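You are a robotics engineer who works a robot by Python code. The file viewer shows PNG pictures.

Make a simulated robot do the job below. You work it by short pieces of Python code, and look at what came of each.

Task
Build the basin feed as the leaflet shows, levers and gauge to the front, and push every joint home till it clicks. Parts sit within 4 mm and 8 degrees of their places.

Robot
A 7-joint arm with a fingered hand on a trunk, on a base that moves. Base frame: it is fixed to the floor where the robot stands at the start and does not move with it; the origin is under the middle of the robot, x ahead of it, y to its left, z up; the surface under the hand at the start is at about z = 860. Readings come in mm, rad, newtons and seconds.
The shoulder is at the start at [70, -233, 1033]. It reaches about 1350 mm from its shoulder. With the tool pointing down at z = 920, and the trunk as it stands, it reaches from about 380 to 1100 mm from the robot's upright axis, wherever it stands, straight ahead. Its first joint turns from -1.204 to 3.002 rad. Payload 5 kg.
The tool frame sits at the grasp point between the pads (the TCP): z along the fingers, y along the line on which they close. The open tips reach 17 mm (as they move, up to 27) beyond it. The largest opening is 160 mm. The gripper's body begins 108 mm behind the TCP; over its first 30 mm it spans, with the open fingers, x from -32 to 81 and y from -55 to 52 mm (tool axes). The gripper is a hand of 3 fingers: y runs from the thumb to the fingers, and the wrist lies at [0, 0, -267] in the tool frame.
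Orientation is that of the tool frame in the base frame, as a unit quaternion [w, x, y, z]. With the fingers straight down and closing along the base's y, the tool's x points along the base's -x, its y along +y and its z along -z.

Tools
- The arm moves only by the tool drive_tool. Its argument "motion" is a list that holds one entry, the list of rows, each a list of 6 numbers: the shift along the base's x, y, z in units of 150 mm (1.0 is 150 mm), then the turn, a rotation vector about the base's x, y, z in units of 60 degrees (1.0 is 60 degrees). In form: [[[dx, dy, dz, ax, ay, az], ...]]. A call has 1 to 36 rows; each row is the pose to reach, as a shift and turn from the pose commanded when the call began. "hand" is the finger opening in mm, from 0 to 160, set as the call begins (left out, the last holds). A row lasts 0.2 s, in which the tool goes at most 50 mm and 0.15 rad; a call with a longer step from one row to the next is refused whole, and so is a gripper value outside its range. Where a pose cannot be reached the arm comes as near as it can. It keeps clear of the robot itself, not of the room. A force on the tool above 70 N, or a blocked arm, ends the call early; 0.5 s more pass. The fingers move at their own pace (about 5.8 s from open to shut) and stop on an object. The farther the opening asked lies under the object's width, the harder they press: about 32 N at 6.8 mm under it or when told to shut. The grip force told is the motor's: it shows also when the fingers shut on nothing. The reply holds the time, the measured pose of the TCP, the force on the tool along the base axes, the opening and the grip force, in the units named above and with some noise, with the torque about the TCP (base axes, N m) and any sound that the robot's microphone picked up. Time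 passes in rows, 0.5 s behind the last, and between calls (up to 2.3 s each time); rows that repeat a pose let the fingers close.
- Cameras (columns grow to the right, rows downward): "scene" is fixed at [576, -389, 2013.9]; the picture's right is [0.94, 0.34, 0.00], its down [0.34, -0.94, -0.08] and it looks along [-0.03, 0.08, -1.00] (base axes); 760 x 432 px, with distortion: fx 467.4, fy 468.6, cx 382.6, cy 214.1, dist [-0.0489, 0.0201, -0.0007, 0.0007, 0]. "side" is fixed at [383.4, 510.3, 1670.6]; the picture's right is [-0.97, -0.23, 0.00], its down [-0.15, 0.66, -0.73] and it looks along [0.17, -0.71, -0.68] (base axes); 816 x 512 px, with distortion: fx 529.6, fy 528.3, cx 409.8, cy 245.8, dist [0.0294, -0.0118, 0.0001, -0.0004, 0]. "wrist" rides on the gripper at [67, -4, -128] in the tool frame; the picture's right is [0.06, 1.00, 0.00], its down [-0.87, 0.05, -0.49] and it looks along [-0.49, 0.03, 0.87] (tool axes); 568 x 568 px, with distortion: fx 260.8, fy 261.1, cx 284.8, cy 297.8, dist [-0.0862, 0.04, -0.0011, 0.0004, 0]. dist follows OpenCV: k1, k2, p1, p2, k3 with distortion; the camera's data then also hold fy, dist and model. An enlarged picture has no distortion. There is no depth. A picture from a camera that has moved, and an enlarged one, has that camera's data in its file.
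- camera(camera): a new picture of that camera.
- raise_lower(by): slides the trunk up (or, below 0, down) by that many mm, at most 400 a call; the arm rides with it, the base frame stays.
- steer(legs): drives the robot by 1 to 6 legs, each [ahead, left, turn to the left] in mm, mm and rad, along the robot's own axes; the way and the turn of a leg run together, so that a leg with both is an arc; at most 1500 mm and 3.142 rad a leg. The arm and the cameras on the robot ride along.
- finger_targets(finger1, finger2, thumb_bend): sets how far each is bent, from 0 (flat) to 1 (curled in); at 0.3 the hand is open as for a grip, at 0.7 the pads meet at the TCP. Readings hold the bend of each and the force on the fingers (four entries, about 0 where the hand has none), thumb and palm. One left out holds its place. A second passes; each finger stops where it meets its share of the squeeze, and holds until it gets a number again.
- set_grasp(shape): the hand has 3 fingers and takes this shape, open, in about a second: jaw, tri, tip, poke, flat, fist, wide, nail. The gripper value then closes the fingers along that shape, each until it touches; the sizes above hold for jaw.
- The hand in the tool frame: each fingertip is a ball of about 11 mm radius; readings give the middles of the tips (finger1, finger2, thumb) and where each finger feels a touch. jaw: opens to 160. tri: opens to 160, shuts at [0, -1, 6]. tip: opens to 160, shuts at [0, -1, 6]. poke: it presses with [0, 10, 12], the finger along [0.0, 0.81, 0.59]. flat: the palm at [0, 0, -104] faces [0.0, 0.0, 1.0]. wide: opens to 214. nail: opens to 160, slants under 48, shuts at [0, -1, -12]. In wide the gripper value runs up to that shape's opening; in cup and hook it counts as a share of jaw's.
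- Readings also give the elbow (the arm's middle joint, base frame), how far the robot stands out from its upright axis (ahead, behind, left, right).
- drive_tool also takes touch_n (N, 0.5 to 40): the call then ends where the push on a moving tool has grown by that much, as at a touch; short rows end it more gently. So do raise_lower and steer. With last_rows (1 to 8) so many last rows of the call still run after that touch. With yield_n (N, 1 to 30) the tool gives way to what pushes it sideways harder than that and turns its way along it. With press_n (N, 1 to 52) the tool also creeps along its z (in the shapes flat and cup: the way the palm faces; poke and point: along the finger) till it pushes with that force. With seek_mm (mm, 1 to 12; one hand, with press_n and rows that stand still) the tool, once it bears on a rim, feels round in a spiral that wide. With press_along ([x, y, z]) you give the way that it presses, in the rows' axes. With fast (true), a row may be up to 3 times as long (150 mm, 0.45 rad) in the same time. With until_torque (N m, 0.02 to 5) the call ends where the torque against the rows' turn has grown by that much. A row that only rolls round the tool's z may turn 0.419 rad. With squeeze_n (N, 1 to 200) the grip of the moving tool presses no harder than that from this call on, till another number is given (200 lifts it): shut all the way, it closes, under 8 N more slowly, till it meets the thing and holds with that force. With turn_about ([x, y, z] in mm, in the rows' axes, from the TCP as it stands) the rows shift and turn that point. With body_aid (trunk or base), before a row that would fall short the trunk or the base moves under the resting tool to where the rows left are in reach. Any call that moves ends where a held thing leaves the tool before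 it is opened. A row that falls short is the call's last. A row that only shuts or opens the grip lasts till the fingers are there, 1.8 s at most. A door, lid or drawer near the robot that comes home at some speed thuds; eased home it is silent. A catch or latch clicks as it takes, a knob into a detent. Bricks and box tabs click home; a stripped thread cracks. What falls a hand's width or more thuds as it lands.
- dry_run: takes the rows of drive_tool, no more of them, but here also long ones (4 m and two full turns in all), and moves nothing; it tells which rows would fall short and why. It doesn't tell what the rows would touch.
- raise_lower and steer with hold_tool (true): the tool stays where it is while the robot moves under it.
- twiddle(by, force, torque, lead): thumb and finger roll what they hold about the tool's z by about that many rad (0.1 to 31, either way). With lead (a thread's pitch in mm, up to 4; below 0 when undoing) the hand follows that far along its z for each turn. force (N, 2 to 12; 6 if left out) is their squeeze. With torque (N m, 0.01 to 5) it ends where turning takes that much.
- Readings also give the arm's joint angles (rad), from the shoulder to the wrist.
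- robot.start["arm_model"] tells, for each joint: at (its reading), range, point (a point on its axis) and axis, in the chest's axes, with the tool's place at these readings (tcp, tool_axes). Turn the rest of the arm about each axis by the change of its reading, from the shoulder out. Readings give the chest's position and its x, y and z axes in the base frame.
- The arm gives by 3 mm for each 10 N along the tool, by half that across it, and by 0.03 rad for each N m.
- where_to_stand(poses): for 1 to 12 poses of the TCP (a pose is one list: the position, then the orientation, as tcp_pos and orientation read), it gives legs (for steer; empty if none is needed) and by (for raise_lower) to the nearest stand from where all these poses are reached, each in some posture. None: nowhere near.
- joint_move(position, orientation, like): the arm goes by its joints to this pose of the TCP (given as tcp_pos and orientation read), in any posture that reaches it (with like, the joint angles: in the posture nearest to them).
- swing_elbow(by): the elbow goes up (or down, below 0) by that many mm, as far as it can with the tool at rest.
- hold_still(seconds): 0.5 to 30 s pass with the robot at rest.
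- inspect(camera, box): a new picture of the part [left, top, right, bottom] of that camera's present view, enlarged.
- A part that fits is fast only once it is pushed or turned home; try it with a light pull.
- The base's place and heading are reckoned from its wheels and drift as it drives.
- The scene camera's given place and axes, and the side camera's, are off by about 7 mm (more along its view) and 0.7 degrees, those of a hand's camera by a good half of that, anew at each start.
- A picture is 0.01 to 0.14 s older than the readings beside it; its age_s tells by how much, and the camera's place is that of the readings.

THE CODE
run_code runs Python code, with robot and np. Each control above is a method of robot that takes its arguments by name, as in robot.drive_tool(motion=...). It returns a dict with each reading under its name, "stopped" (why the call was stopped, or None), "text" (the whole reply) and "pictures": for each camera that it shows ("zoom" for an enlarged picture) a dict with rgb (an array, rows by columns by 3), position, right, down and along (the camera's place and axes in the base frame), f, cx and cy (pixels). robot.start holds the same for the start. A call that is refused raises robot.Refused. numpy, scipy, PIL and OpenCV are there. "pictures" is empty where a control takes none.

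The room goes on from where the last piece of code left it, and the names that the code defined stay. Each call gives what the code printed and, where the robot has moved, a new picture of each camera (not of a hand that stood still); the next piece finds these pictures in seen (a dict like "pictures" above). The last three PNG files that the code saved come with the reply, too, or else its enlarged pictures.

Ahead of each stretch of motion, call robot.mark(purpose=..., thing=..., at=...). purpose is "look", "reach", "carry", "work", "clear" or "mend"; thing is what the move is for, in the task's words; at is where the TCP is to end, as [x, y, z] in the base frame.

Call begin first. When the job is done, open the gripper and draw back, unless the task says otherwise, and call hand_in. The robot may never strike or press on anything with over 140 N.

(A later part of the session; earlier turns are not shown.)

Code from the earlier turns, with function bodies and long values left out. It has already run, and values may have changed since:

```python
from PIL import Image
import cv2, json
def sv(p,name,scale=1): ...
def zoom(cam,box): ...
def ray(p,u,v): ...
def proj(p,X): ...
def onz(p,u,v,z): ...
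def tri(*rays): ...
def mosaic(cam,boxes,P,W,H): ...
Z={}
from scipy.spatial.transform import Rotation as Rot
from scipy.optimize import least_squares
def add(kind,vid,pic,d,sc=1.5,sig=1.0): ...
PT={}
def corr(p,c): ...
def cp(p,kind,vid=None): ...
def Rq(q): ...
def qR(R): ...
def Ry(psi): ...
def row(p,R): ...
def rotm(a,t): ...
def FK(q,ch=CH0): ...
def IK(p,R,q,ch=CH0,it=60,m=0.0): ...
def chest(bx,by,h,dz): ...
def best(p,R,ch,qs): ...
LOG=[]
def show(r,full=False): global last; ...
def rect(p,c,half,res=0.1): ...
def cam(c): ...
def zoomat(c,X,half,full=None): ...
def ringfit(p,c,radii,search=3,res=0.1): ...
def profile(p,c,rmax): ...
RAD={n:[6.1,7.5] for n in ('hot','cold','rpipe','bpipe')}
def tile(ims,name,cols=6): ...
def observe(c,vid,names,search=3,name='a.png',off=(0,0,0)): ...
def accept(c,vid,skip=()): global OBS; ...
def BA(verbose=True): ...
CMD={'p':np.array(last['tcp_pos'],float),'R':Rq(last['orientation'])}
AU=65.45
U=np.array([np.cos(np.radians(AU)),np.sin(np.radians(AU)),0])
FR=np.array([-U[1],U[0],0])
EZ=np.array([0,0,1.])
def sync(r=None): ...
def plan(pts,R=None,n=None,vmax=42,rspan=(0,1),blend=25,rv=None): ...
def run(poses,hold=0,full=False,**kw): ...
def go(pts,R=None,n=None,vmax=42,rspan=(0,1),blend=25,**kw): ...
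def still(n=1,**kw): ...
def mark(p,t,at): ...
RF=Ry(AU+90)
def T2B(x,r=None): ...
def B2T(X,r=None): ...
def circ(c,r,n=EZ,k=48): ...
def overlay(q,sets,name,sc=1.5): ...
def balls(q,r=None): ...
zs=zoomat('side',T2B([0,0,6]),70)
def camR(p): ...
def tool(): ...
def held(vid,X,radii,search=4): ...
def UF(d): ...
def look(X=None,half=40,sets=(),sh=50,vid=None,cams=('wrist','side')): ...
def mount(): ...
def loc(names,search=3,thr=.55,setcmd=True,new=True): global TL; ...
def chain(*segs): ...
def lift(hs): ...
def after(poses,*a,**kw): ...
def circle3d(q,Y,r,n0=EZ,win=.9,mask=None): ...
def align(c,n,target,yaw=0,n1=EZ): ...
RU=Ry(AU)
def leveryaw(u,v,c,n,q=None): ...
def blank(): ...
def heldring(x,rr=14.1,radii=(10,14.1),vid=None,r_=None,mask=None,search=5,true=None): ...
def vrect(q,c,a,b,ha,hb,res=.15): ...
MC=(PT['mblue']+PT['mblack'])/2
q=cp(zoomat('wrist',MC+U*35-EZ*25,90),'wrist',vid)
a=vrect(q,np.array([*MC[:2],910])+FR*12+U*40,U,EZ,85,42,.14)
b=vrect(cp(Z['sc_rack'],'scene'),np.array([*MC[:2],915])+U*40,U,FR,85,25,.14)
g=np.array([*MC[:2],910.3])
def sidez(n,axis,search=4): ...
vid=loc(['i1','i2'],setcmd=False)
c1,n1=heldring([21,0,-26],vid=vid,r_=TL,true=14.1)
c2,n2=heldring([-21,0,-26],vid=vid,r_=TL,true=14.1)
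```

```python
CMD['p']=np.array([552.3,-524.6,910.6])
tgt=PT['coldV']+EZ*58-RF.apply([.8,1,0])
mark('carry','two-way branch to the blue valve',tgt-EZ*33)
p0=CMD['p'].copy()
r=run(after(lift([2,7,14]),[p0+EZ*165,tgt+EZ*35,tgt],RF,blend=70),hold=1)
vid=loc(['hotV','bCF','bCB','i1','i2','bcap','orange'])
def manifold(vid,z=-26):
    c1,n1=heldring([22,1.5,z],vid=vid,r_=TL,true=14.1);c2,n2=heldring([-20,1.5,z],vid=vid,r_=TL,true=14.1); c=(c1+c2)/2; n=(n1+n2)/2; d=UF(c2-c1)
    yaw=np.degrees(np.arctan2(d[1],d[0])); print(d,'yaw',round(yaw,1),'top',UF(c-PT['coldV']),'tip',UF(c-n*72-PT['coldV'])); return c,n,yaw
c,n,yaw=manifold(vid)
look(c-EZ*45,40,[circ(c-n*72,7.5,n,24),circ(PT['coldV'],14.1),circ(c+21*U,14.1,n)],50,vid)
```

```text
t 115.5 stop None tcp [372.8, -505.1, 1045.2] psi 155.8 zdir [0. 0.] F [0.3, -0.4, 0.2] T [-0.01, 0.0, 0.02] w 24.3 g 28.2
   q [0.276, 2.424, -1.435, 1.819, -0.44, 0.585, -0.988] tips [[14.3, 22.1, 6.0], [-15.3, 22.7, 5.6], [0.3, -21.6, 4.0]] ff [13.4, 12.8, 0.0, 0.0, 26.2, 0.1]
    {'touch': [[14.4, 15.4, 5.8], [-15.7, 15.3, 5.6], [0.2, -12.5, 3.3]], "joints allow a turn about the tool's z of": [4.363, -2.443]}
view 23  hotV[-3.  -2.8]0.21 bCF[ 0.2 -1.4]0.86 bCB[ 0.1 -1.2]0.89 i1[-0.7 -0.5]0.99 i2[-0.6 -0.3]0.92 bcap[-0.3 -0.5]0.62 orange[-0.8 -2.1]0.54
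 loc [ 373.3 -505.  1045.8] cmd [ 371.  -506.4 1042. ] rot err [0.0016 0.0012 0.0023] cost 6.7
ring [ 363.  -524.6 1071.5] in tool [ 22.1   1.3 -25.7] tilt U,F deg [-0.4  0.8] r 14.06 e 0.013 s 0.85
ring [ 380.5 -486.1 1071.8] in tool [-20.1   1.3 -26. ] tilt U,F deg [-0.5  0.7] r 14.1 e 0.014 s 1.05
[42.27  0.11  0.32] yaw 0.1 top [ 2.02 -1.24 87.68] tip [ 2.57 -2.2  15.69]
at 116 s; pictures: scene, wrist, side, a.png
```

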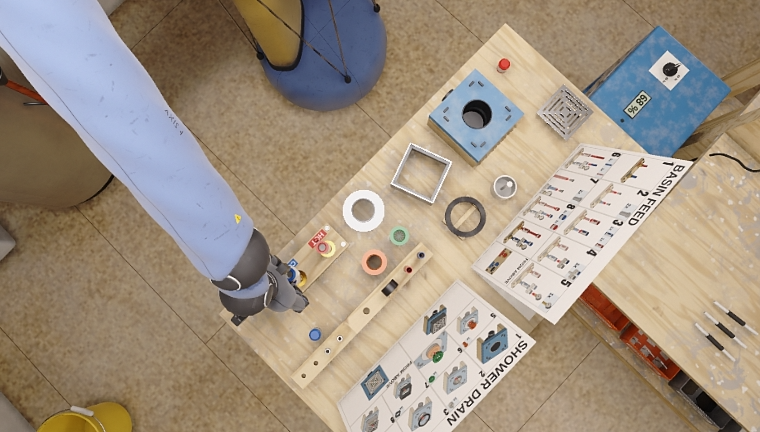

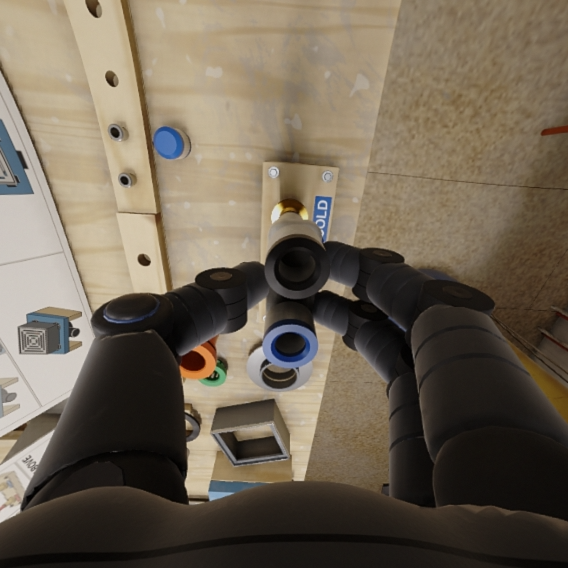

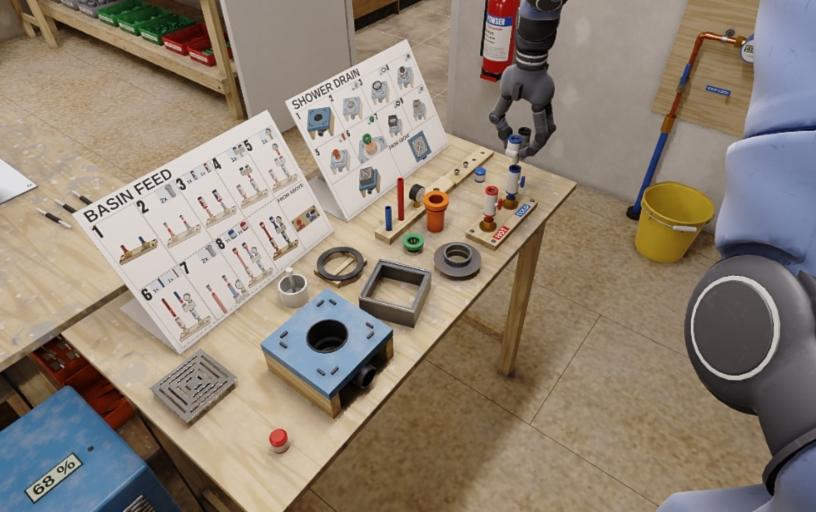

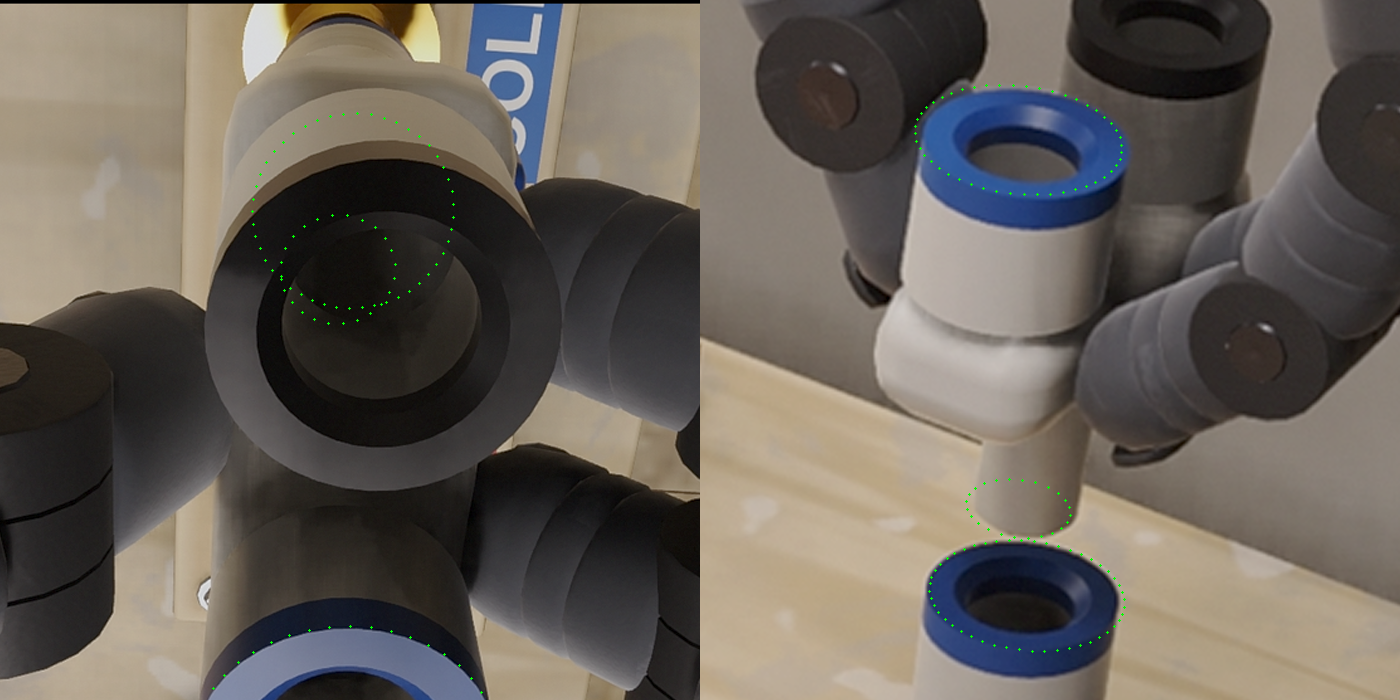

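```python
PT['coldV']=np.array([370.3,-506.7,983.8])
n=EZ+U*(-.006)+FR*.003; n/=np.linalg.norm(n)
p,R=align(c+[-.4,0,0],n,PT['coldV']+EZ*72,yaw=-yaw); pz=p.copy()
r=run(after(plan([p+EZ*5],R,n=3),[p-EZ*18],R,n=6),touch_n=7,hold=1)
print('depth',pz[2]-last['tcp_pos'][2])
vid=loc(['bCF','bCB','i1','i2','bcap'],setcmd=False)
c,n,yaw=manifold(vid)
def home(thing,d=np.zeros(3),F=25,pull=14,sq=32):
    mark('work',thing+', pushed home',pz-EZ*23)
    r=go([CMD['p']+d],n=3,hold=6,press_n=F,press_along=[0,0,-1],squeeze_n=sq,hand=0)
    print('depth',pz[2]-last['tcp_pos'][2])
    if 'heard' in r and pull:
        r=go([CMD['p']+EZ*pull],n=5)
        print('depth',pz[2]-last['tcp_pos'][2])
if pz[2]-last['tcp_pos'][2]>10:
    d=PT['coldV']-c; d[2]=0
    home('two-way branch',.5*d)
    vid=loc(['bCF','bCB','i1','i2','bcap'],setcmd=False); c,n,yaw=manifold(vid)
look(c-EZ*45,40,[],55,vid,cams=('side',))
```

```text
t 117.8 stop None tcp [370.4, -507.5, 1009.1] psi 155.2 zdir [-0.0061 -0.0016] F [0.5, -0.2, -0.8] T [-0.02, -0.05, -0.02] w 24.3 g 28.4
   q [0.283, 2.377, -1.457, 1.819, -0.429, 0.538, -0.977] tips [[14.7, 22.2, 5.9], [-15.3, 22.7, 5.6], [0.3, -21.6, 4.0]] ff [13.6, 12.8, 0.0, 0.0, 26.7, 0.0]
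    {'touch': [[14.6, 15.0, 5.8], [-14.9, 14.0, 6.0], [0.0, -13.1, 3.7]], "joints allow a turn about the tool's z of": [4.363, -2.443]}
depth 20.81790050516622
view 24  bCF[-0.7  0.1]0.85 bCB[-0.9 -0.1]0.86 i1[-1.  -0.1]0.91 i2[-1.  0.]0.86 bcap[-0.9  0. ]0.58
 loc [ 369.6 -506.1 1009.5] cmd [ 372.1 -506.4 1011.9] rot err [ 0.0017  0.0008 -0.0029] cost 2.2
ring [ 359.3 -525.6 1035.4] in tool [ 22.1   1.3 -25.8] tilt U,F deg [-0.   0.5] r 14.07 e 0.016 s 0.82
ring [ 377.  -487.2 1035.4] in tool [-20.2   1.3 -26. ] tilt U,F deg [-0.3  0.5] r 14.1 e 0.014 s 1.07
[42.31 -0.17  0.04] yaw -0.2 top [-0.61  2.08 51.59] tip [ -0.44   1.45 -20.4 ]
t 119.7 stop None tcp [369.3, -509.6, 1005.9] psi 155.2 zdir [-0.0078 -0.0026] F [0.3, 0.0, 24.9] T [0.06, 0.09, -0.02] w 25.3 g 32.4
   q [0.279, 2.365, -1.459, 1.808, -0.429, 0.538, -0.979] tips [[15.0, 23.0, 5.8], [-14.8, 23.2, 4.4], [0.3, -21.0, 4.6]] ff [18.2, 18.6, 0.0, 0.1, 36.3, 0.0]
    {'mean force': [-0.34, 0.99, 23.68], 'touch': [[14.7, 14.9, 5.5], [-14.9, 14.8, 4.9], [0.1, -13.6, 3.2]], "joints allow a turn about the tool's z of": [4.363, -2.443], 'heard': 'snap'}
depth 24.017900505166267
t 121.0 stop None tcp [370.2, -507.2, 1007.4] psi 155.2 zdir [-0.0078 -0.0026] F [0.0, 0.7, -8.6] T [-0.01, 0.03, 0.02] w 24.5 g 32.0
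   q [0.279, 2.377, -1.456, 1.819, -0.431, 0.538, -0.977] tips [[15.0, 23.0, 5.8], [-14.1, 22.6, 6.4], [0.3, -21.0, 4.6]] ff [15.3, 14.5, 0.1, 0.0, 29.8, 0.0]
    {'touch': [[15.3, 15.3, 5.5], [-15.0, 15.0, 5.9], [0.0, -13.0, 4.5]], "joints allow a turn about the tool's z of": [4.363, -2.443]}
depth 22.517900505166267
view 25  bCF[-0.8 -1.6]0.86 bCB[-0.5 -1.7]0.88 i1[ 0.  -1.7]0.88 i2[-0.1 -1.8]0.82 bcap[-0.2 -1.8]0.59
 loc [ 370.6 -506.2 1007.8] cmd [ 373.2 -506.6 1025.9] rot err [ 0.0032  0.003  -0.0032] cost 4.6
ring [ 359.9 -525.5 1033.7] in tool [ 22.1   1.9 -25.8] tilt U,F deg [-0.   0.8] r 14.07 e 0.014 s 0.82
ring [ 377.6 -487.1 1033.8] in tool [-20.2   1.9 -26. ] tilt U,F deg [-0.2  0.6] r 14.1 e 0.016 s 1.06
[42.3  -0.2   0.01] yaw -0.3 top [-0.25  1.59 49.95] tip [ -0.1    0.71 -22.05]
at 121 s; pictures: scene, wrist, side, a.png
```

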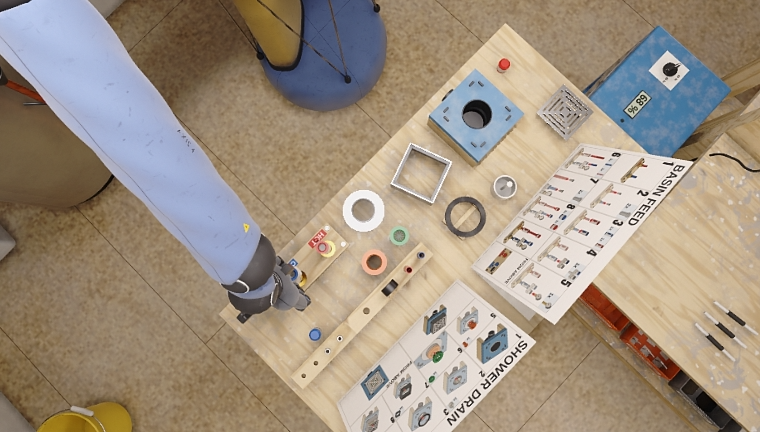

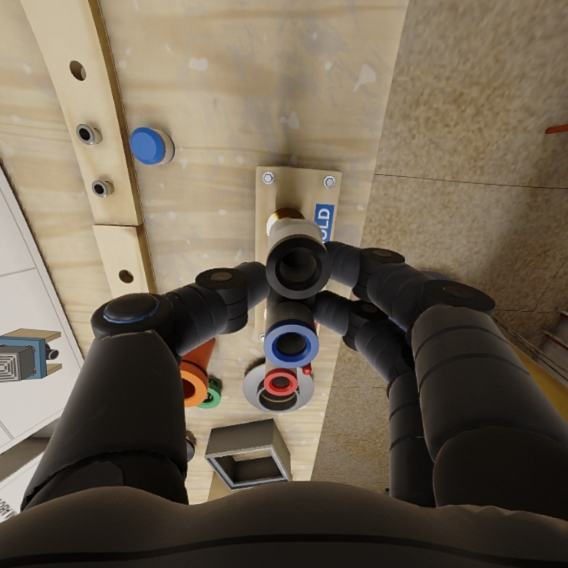

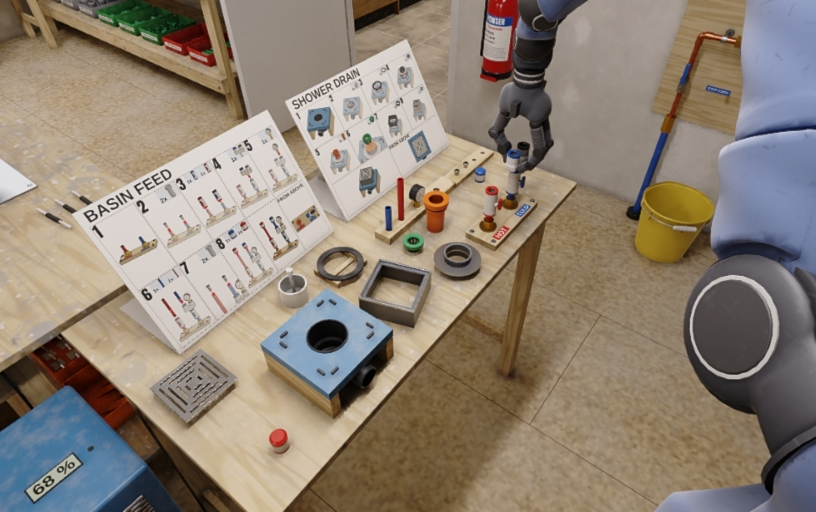

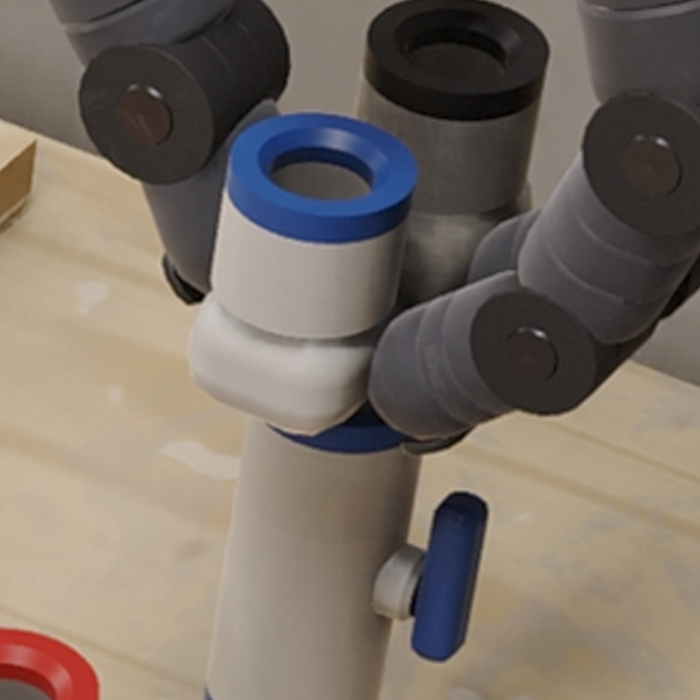

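```python
def onplane(q,u,v,P,n):
    o,d=ray(q,u,v); return o+d*((P-o)@n)/(d@n)
q=cp(zs,'side'); r2=LOG[2]; xa=Rq(r2['orientation']).apply([1,0,0])
JT={}
for nm,(u,v),x in [('fd',(706,420),-27.5),('fm',(759,316),-29),('fp',(742,95),-15),('td',(495,297),-15),('tm',(432,165),-18),('tp',(522,8),-15)]:
    JT[nm]=B2T(onplane(q,u/1.5,v/1.5,T2B([x,0,0],r2),xa),r2); print(nm,JT[nm].round(1))
def handpts(w):
    d=(w-27)/2; S=[]
    def link(a,b,ra,rb):
        for t in np.linspace(0,1,5): S.append([*(np.array(a)*(1-t)+np.array(b)*t),ra*(1-t)+rb*t])
    for x in (15,-15):
        P=[[x,25+d,6],[x,JT['fd'][1]+d*.85,JT['fd'][2]],[x,JT['fm'][1]+d*.6,JT['fm'][2]],[x,JT['fp'][1],JT['fp'][2]]]
        link(P[0],P[1],10.5,12);link(P[1],P[2],12,13.5);link(P[2],P[3],13.5,15)
        for k,r_ in ((1,10.5),(2,11.5)): S.extend([[x+s,P[k][1],P[k][2],r_] for s in (-6,6)])
        S.append([x,26+d,16,4])
    P=[[0,-26-d,5],[0,JT['td'][1]-d*.85,JT['td'][2]],[0,JT['tm'][1]-d*.6,JT['tm'][2]],[0,JT['tp'][1],JT['tp'][2]]]
    link(P[0],P[1],12,13);link(P[1],P[2],13,15);link(P[2],P[3],15,17); S.append([0,-35-d,13,4])
    for k,r_ in ((1,12),(2,13.5)): S.extend([[s,P[k][1],P[k][2],r_] for s in (-7,7)])
    return np.array(S)
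def clear(p,R,w,obs):
    S=handpts(w); P=p+R.apply(S[:,:3]); out={}
    for nm,(c,r_) in obs.items():
        dr=np.hypot(*(P[:,:2]-c[:2]).T)-r_; dz=P[:,2]-c[2]
        out[nm]=round(float((np.where((dr<0)&(dz<0),np.maximum(dr,dz),np.hypot(np.maximum(dr,0),np.maximum(dz,0)))-S[:,3]).min()),1)
    return out
GC=np.array([*MC[:2],921])+80*U
obs={'orange':(PT['orange'],29.5),'rpipe':(PT['rpipe'],7.5)}
for psi,w in ((-24.55,30),(155.45,30),(245.45,50),(65.45,50)):
    for tb,tu in ((0,0),(10,0),(20,0),(0,20),(10,20),(0,35)):
        R=Rot.from_rotvec(U*np.radians(tb))*Rot.from_rotvec(-FR*np.radians(tu))*Ry(psi)
        print(psi,tb,tu,UF(R.apply([0,0,-1])),clear(GC+EZ*(4 if w==30 else 0)-R.apply([0,0,5.5]),R,w,obs))
blank()
```

```text
fd [-27.5  45.  -12.9]
fm [-29.   58.2 -51.6]
fp [ -15.    37.5 -105.9]
td [-15.  -34.6 -18.5]
tm [-18.  -57.5 -54.8]
tp [ -15.   -33.8 -109.6]
-24.55 0 0 [0. 0. 1.] {'orange': -7.7, 'rpipe': 34.3}
-24.55 10 0 [ 0.   -0.17  0.98] {'orange': -1.0, 'rpipe': 34.0}
-24.55 20 0 [-0.   -0.34  0.94] {'orange': 1.6, 'rpipe': 33.4}
-24.55 0 20 [-0.34  0.    0.94] {'orange': -3.8, 'rpipe': 34.9}
-24.55 10 20 [-0.34 -0.16  0.93] {'orange': 0.1, 'rpipe': 35.1}
-24.55 0 35 [-0.57 -0.    0.82] {'orange': -0.6, 'rpipe': 36.4}
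155.45 0 0 [0. 0. 1.] {'orange': -15.5, 'rpipe': 34.7}
155.45 10 0 [ 0.   -0.17  0.98] {'orange': -12.4, 'rpipe': 34.5}
155.45 20 0 [-0.   -0.34  0.94] {'orange': -5.1, 'rpipe': 33.8}
155.45 0 20 [-0.34  0.    0.94] {'orange': -14.2, 'rpipe': 35.3}
155.45 10 20 [-0.34 -0.16  0.93] {'orange': -8.0, 'rpipe': 34.7}
155.45 0 35 [-0.57 -0.    0.82] {'orange': -12.1, 'rpipe': 36.8}
245.45 0 0 [0. 0. 1.] {'orange': 23.6, 'rpipe': -21.0}
245.45 10 0 [-0.   -0.17  0.98] {'orange': 27.5, 'rpipe': -15.8}
245.45 20 0 [ 0.   -0.34  0.94] {'orange': 28.1, 'rpipe': -6.8}
245.45 0 20 [-0.34 -0.    0.94] {'orange': 22.4, 'rpipe': -1.0}
245.45 10 20 [-0.34 -0.16  0.93] {'orange': 28.7, 'rpipe': 1.4}
245.45 0 35 [-0.57  0.    0.82] {'orange': 24.2, 'rpipe': 6.4}
65.45 0 0 [0. 0. 1.] {'orange': 14.8, 'rpipe': -9.1}
65.45 10 0 [-0.   -0.17  0.98] {'orange': 14.9, 'rpipe': -14.9}
65.45 20 0 [ 0.   -0.34  0.94] {'orange': 15.5, 'rpipe': -18.6}
65.45 0 20 [-0.34 -0.    0.94] {'orange': 14.1, 'rpipe': -0.6}
65.45 10 20 [-0.34 -0.16  0.93] {'orange': 16.4, 'rpipe': -2.6}
65.45 0 35 [-0.57  0.    0.82] {'orange': 13.0, 'rpipe': 9.3}
at 121 s; pictures: a.png
```

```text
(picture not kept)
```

```python
RG=Rot.from_rotvec(-FR*np.radians(32))*RU; g=GC-RG.apply([0,2.4,5.5]); up=RG.apply([0,0,-1.])
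print([clear(g+up*k,RG,45,obs) for k in (0,15,40)])
CMD['p']=TL['tcp_pos']+EZ*2; CMD['R']=Rq(TL['orientation'])
mark('clear','two-way branch',CMD['p']+EZ*60)
r=still(3,hand=45)
mark('reach','gauge',g)
r=go([CMD['p']+EZ*95,g+up*150,g+up*50],RG,blend=40,rspan=(.18,.92),hold=1)
PT['sB']=PT['coldV']+EZ*50+21*U; PT['sK']=PT['coldV']+EZ*50-21*U; RAD['sB']=RAD['sK']=[10,14.1]
vid=loc(['orange','i1','i2','bcap','bHB','bCB','hotV'],4)
look(GC,45,[circ(GC+10*FR,19.5,FR),circ(GC-10*FR,19.5,FR)],70,vid)
```

```text
[{'orange': 12.3, 'rpipe': 10.7}, {'orange': 12.0, 'rpipe': 18.4}, {'orange': 23.9, 'rpipe': 31.3}]
t 123.3 stop None tcp [370.4, -506.7, 1007.1] psi 155.2 zdir [-0.0067 -0.0043] F [0.1, 1.2, 0.2] T [0.03, 0.0, -0.02] w 45.7 g 0.0
   q [0.281, 2.374, -1.456, 1.819, -0.429, 0.536, -0.976] tips [[14.4, 33.3, 5.6], [-15.0, 33.1, 6.4], [-0.1, -34.7, 5.3]] ff [0.0, 0.0, 0.1, 0.0, 0.0, 0.1]
    {'mean force': [-0.21, -0.33, -0.16], "joints allow a turn about the tool's z of": [4.363, -2.443]}
t 127.6 stop None tcp [572.5, -481.1, 966.3] psi 65.8 zdir [0.2127 0.4798] F [-0.3, -1.1, -0.2] T [-0.01, 0.0, 0.02] w 45.8 g 0.1
   q [0.709, 1.99, -1.365, 1.325, -0.833, 0.972, 0.361] tips [[14.4, 33.3, 5.6], [-15.0, 33.1, 6.4], [-0.1, -34.7, 5.3]] ff [0.0, 0.0, 0.1, 0.0, 0.0, 0.0]
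    {"joints allow a turn about the tool's z of": [2.967, -4.712]}
view 26  orange[-1.8  0.4]0.89
 loc [ 572.6 -482.1  967.4] cmd [ 571.5 -480.2  966.8] rot err [-0.0061  0.0028  0.0085] cost 3.2
at 128 s; pictures: scene, wrist, side, a.png
```

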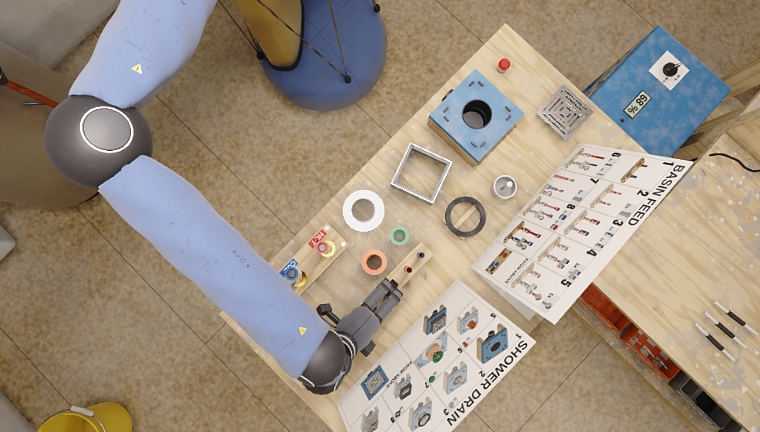

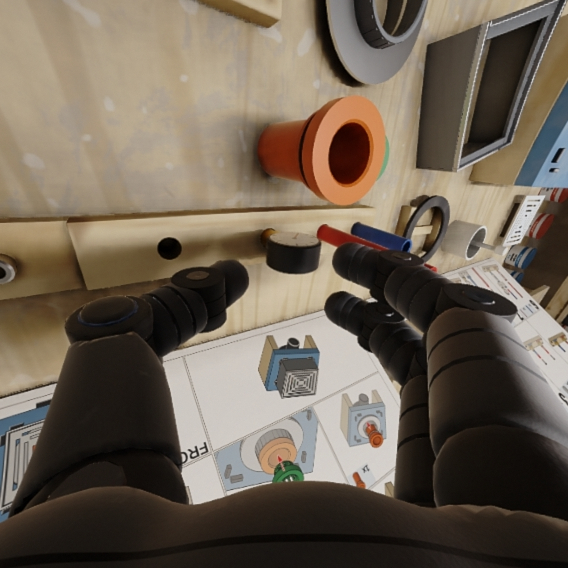

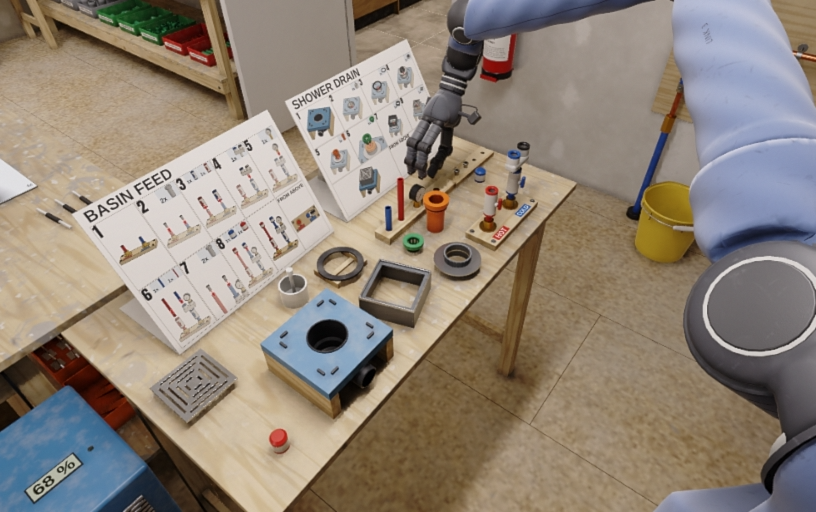

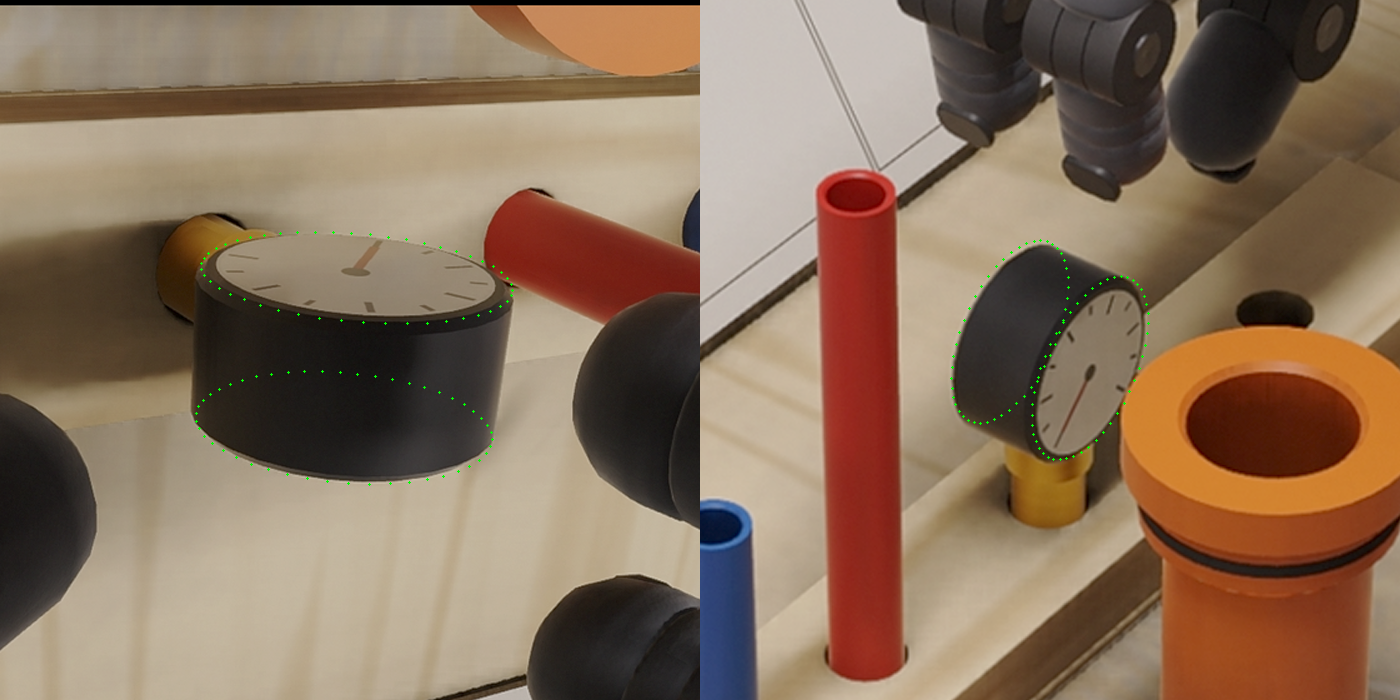

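```python
def stereo(n,search=3):
    rs=[];ss=[]
    for c_ in ('scene','side'):
        q=cp(zoomat(c_,PT[n],30),c_); Y,s,_=ringfit(q,PT[n],RAD[n],search); rs.append(ray(q,*proj(q,Y)[0]));ss.append(round(float(s),2))
    X,e=tri(*rs); print(n,X.round(1),UF(X-PT[n]),e,ss); return X
XB=stereo('sB');XK=stereo('sK');XH=stereo('hotV')
g=g+FR*.3
r=go([g+up*25,g],RG,n=7,blend=10)
r=still(5,hand=0,squeeze_n=24)
vid=loc(['orange'],setcmd=False)
look(GC-EZ*8,40,[circ(GC+10*FR,19.5,FR),circ(GC-10*FR,19.5,FR)],60,vid)
```

```text
sB [ 377.1 -486.3 1034. ] [0.41 2.3  0.18] [0.1, 0.1] [0.75, 0.53]
sK [ 360.1 -528.1 1031.9] [-2.7   0.44 -1.88] [0.7, 0.7] [0.05, 0.55]
hotV [ 412.4 -414.1  984.3] [1.8  0.04 1.11] [0.1, 0.1] [0.87, 0.55]
t 129.6 stop None tcp [581.3, -455.0, 923.1] psi 65.3 zdir [0.2169 0.4801] F [0.4, 0.4, 0.3] T [-0.01, -0.01, 0.0] w 45.8 g 0.1
   q [0.789, 1.962, -1.442, 1.377, -0.777, 0.895, 0.424] tips [[14.4, 33.3, 5.6], [-15.0, 33.1, 6.4], [-0.1, -34.7, 5.3]] ff [0.0, 0.0, 0.0, 0.1, 0.0, 0.1]
    {"joints allow a turn about the tool's z of": [2.967, -4.712]}
t 131.6 stop None tcp [581.4, -455.0, 922.9] psi 65.3 zdir [0.2169 0.4801] F [0.0, -0.3, -0.2] T [-0.01, -0.02, 0.02] w 32.0 g 16.3
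   q [0.791, 1.962, -1.442, 1.379, -0.777, 0.894, 0.424] tips [[14.7, 21.5, 5.5], [-14.5, 29.1, 6.6], [0.5, -27.0, 3.9]] ff [4.9, 11.7, 0.0, 0.0, 14.1, 0.0]
    {'mean force': [0.3, -0.07, 0.0], 'touch': [[7.9, 22.0, 4.4], [-13.5, 21.8, 3.8], [-1.2, -17.9, 2.4]], "joints allow a turn about the tool's z of": [2.967, -4.712]}
view 27  orange[0.1 0.3]0.57
 loc [ 581.7 -455.5  924.1] cmd [ 582.2 -455.9  924.4] rot err [-0.005   0.0043  0.0006] cost 0.1
at 132 s; pictures: scene, wrist, side, a.png
```

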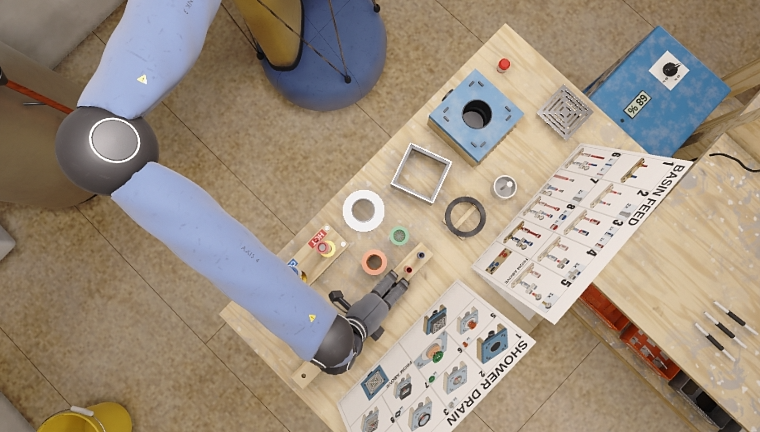

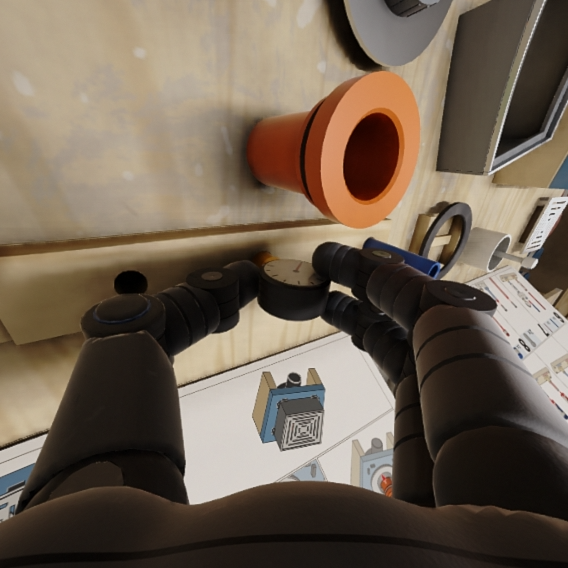

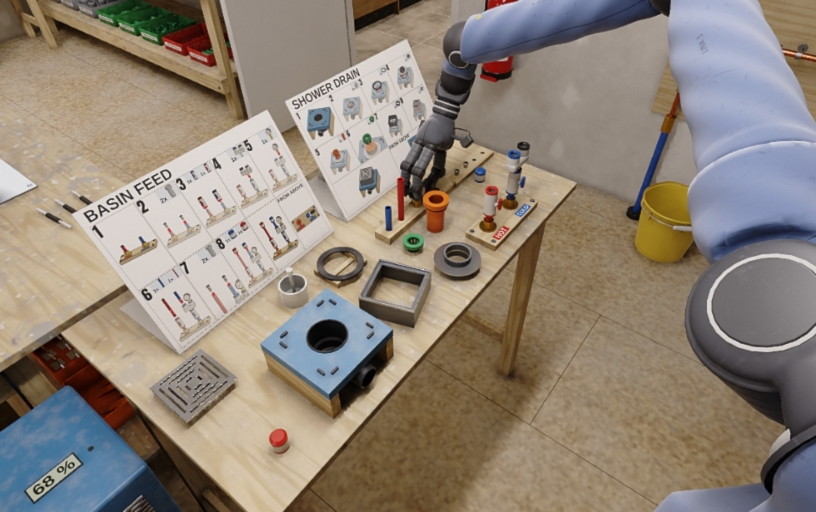

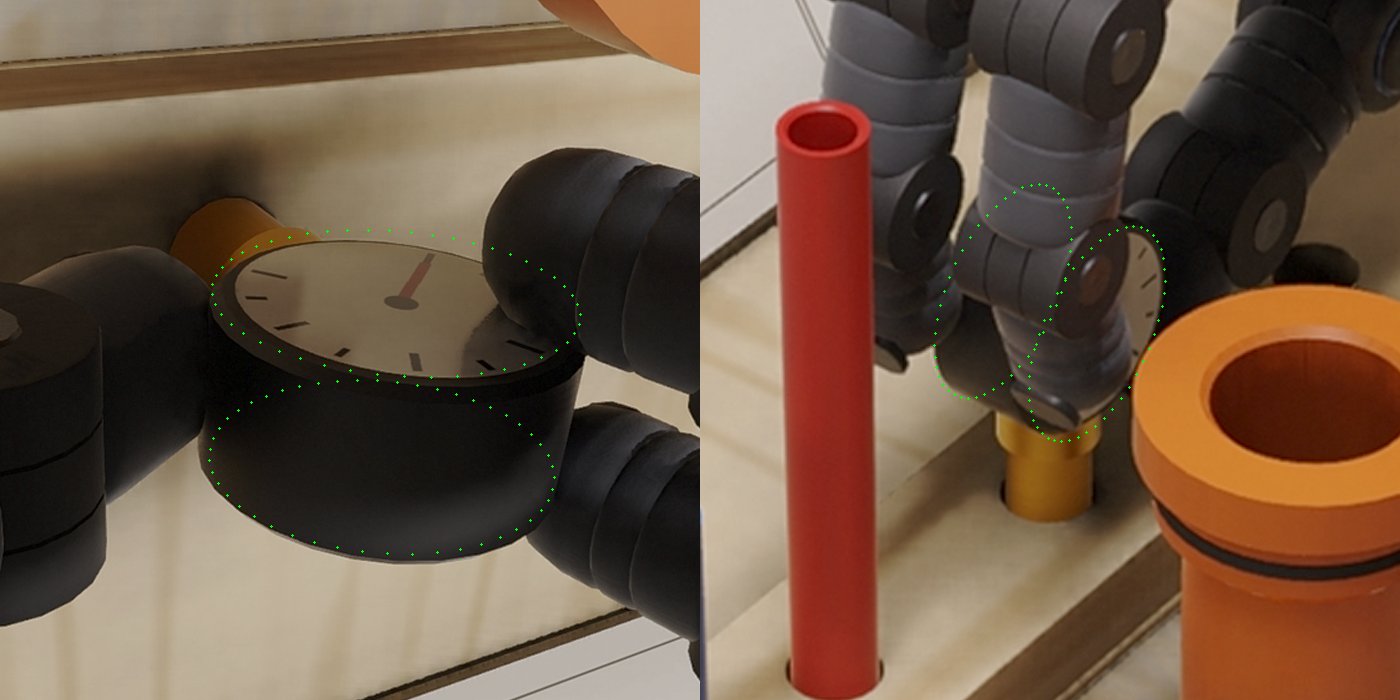

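```python
PT['sK']=np.array([359.8,-525.2,1033.8]); PT['sB']=np.array([377.4,-486.8,1033.8]); PT['hotV']=np.array([412.2,-414.8,983.8])
CMD['p']=np.array([581.6,-455.2,923.6])
tgt=PT['sK']+EZ*68+(g-GC)+FR*1
mark('carry','gauge to the black socket',tgt-EZ*33)
p0=CMD['p'].copy()
ps=after(lift([2,7,14]),[p0+EZ*205,tgt+EZ*30,tgt],RG,blend=75,vmax=38)
t=robot.dry_run(motion=[[row(*a) for a in ps]])['text']; print(t[:150]); assert t.startswith('every')
r=run(ps,hold=1)
vid=loc(['hotV','bCF','bHF','bCB','bcap','orange'])
G=T2B([-1.3,2.4,4],TL); print(UF(G-PT['sK']))
look(G-EZ*25,45,[circ(G+10*FR,19.5,FR),circ(G-EZ*57,7.5,k=24),circ(PT['sK'],14.1)],55,vid)
```

```text
every row is in reach
fingertips at the last pose, as now bent (base frame): [[350.0, -504.0, 1112.0], [381.0, -510.0, 1116.0], [347.0, -548.0, 1088.0
t 136.5 stop None tcp [356.3, -530.1, 1106.3] psi 65.3 zdir [0.2169 0.4801] F [-0.1, -0.8, -1.3] T [0.03, -0.01, -0.01] w 31.1 g 24.3
   q [0.688, 2.318, -1.517, 1.424, -0.887, 1.185, 0.133] tips [[14.2, 17.4, 4.0], [-14.5, 29.1, 6.6], [0.1, -25.0, 4.1]] ff [5.6, 19.0, 0.1, 0.0, 21.2, 0.0]
    {'touch': [[6.4, 18.9, 3.2], [-12.7, 22.0, 4.7], [-0.9, -17.5, 2.6]], "joints allow a turn about the tool's z of": [3.142, -4.538]}
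view 28  hotV[0.4 1. ]0.66 bCF[-0.3  0.3]0.98 bHF[-0.1  0.2]0.76 bCB[-0.5  0.5]0.87 bcap[1.9 0.7]0.13 orange[-2.7 -3. ]0.09
 loc [ 355.8 -529.7 1104.3] cmd [ 356.6 -529.2 1105.2] rot err [-0.0031  0.0021  0.0001] cost 9.3
[-1.66  0.48 68.32]
at 137 s; pictures: scene, wrist, side, a.png
```

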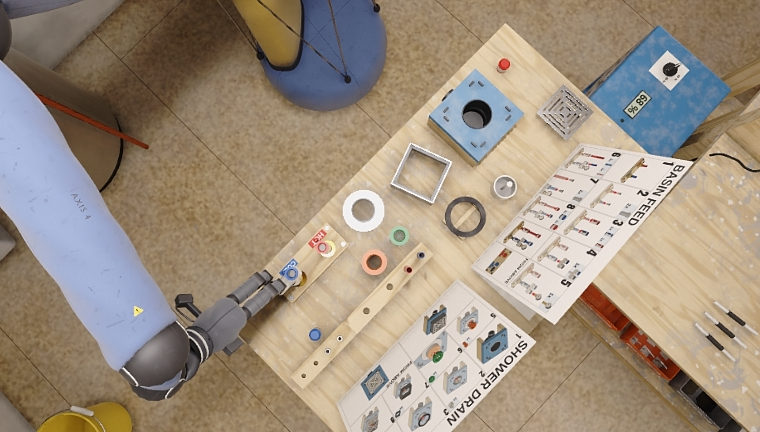

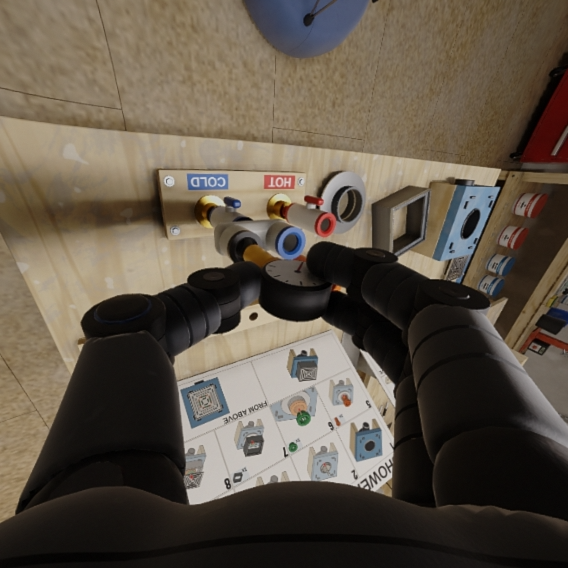

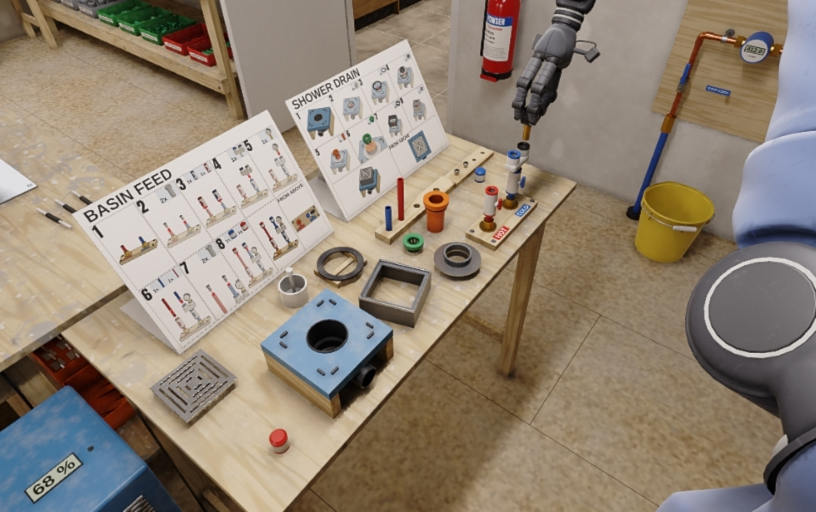

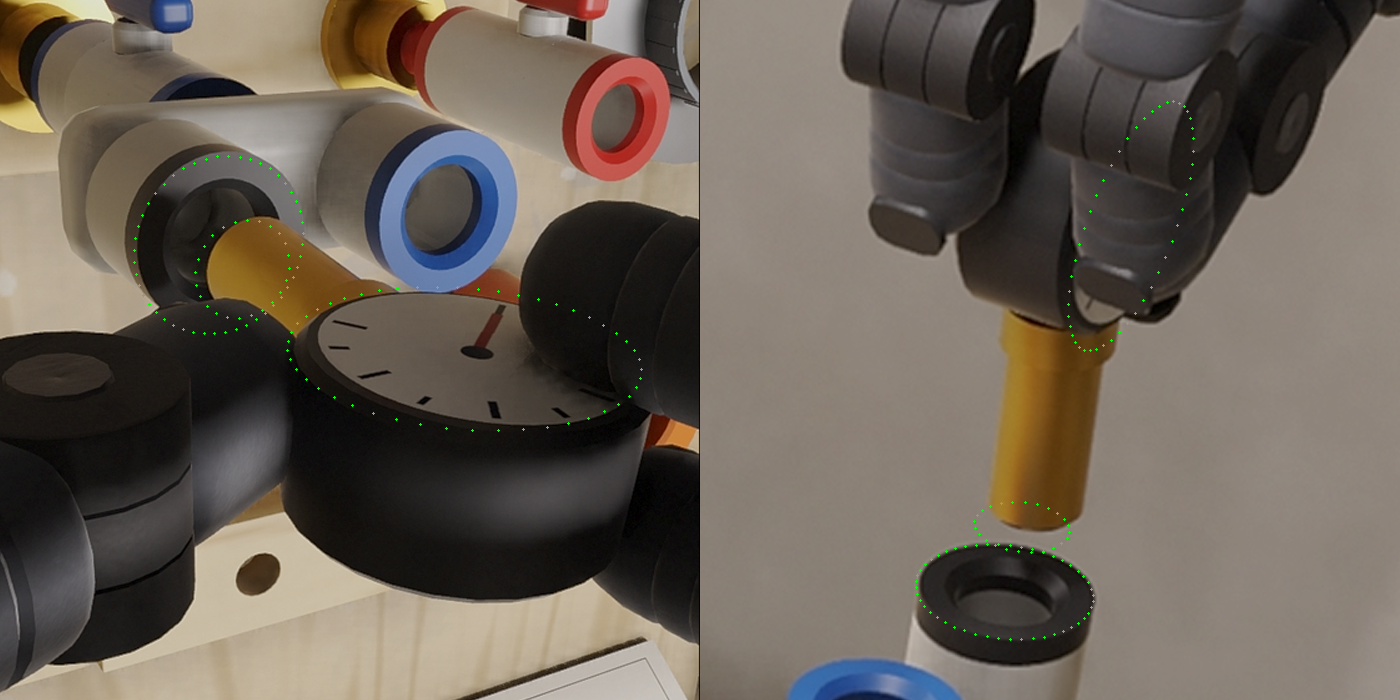

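```python
qw,qs=Z['Lwrist'],Z['Lside']
ticks=[(0,0,477,352),(-135,14.4,350,325),(-108,15.3,339,348),(-81,14.4,373,376),(-54,15.3,424,401),(-27,14.4,493,410),(0,15.3,561,412)]
def gres(x):
    R=Rot.from_rotvec(x[3:6]); c=x[:3]; r=[]
    for a,rr,u,v in ticks:
        a=np.radians(a); r+=list(proj(qw,c+R.apply(10.3*FR+rr*x[7]*(np.sin(a)*U+np.cos(a)*EZ)))[0]-[u,v])
    tip=c+R.apply(-EZ*x[6])
    r+=list((proj(qw,tip)[0]-[255,266])/2); r+=list((proj(qs,tip)[0]-[337,508])/[1,2])
    a,b=proj(qs,[tip,c]); r.append(a[0]+(b[0]-a[0])*(385-a[1])/(b[1]-a[1])-351.5); r.append((x[7]-1)/.02)
    return np.array(r)
s=least_squares(gres,[*G,0,0,0,55,1]); print(s.fun.round(1)); c=s.x[:3]; Rg=Rot.from_rotvec(s.x[3:6]); n=Rg.apply(EZ); f=Rg.apply(FR); Lg=s.x[6]
yaw=np.degrees(np.arctan2(f[1],f[0]))-AU-90
print('centre',UF(c-PT['sK']),'tilt',np.degrees([n@U,n@FR]).round(1),'yaw',yaw,'L',Lg,s.x[7],'tip',UF(c-n*Lg-PT['sK']))
for k in ('sK','sB'): print(k,UF(ringfit(qw,PT[k],RAD[k])[0]-PT[k]))
blank()
```

```text
[-0.6 -0.4 -0.3 -0.2 -0.4  0.6  1.  -0.6 -0.2  0.2  0.7  0.2 -0.5  0.3  0.3 -0.  -0.9 -0.1  1.   0.3]
centre [-2.04  0.79 70.05] tilt [-0.4 -1.8] yaw -3.3123885186142985 L 54.56289098122366 1.005850052636943 tip [-1.65  2.45 15.51]
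sK [0.34 0.7  0.  ]
sB [-0.2   0.68  0.  ]
at 137 s; pictures: a.png
```

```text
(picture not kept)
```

```python
PT['sK']+=.4*FR; PT['sB']+=.4*FR
p,R=align(c,n,PT['sK']+EZ*Lg,yaw=-yaw); pz=p.copy()
r=run(after(plan([p+EZ*6],R,n=4),[p-EZ*17],R,n=6),touch_n=6,hold=1)
print('depth',pz[2]-last['tcp_pos'][2],UF(np.array(last['tcp_pos'])-pz))
vid=loc(['hotV','bCF','bHF','bCB'],setcmd=False); print(UF(TL['tcp_pos']-pz))
look(PT['sK']+EZ*20,45,[],55,vid)
```

```text
t 139.3 stop None tcp [355.8, -528.4, 1073.0] psi 69.5 zdir [0.2118 0.4778] F [0.2, 0.0, -0.6] T [-0.02, 0.01, 0.01] w 31.3 g 23.8
   q [0.719, 2.295, -1.555, 1.438, -0.846, 1.145, 0.094] tips [[15.3, 18.4, 4.4], [-14.5, 29.1, 6.6], [0.1, -25.0, 4.1]] ff [5.3, 20.0, 0.1, 0.1, 20.9, 0.0]
    {'touch': [[7.3, 19.5, 2.2], [-13.5, 21.9, 3.7], [-1.7, -17.7, 1.8]], "joints allow a turn about the tool's z of": [3.142, -4.538]}
depth 15.769270910584055 [ -0.75   1.12 -15.77]
view 29  hotV[1.4 1.9]0.49 bCF[0.1 0.4]1.00 bHF[1.1 1.4]0.74 bCB[0.1 0.5]0.82
 loc [ 356.4 -527.3 1072. ] cmd [ 357.1 -528.2 1071.8] rot err [0.0006 0.0014 0.0005] cost 6.3
[  0.49   1.02 -16.77]
at 139 s; pictures: scene, wrist, side, a.png
```

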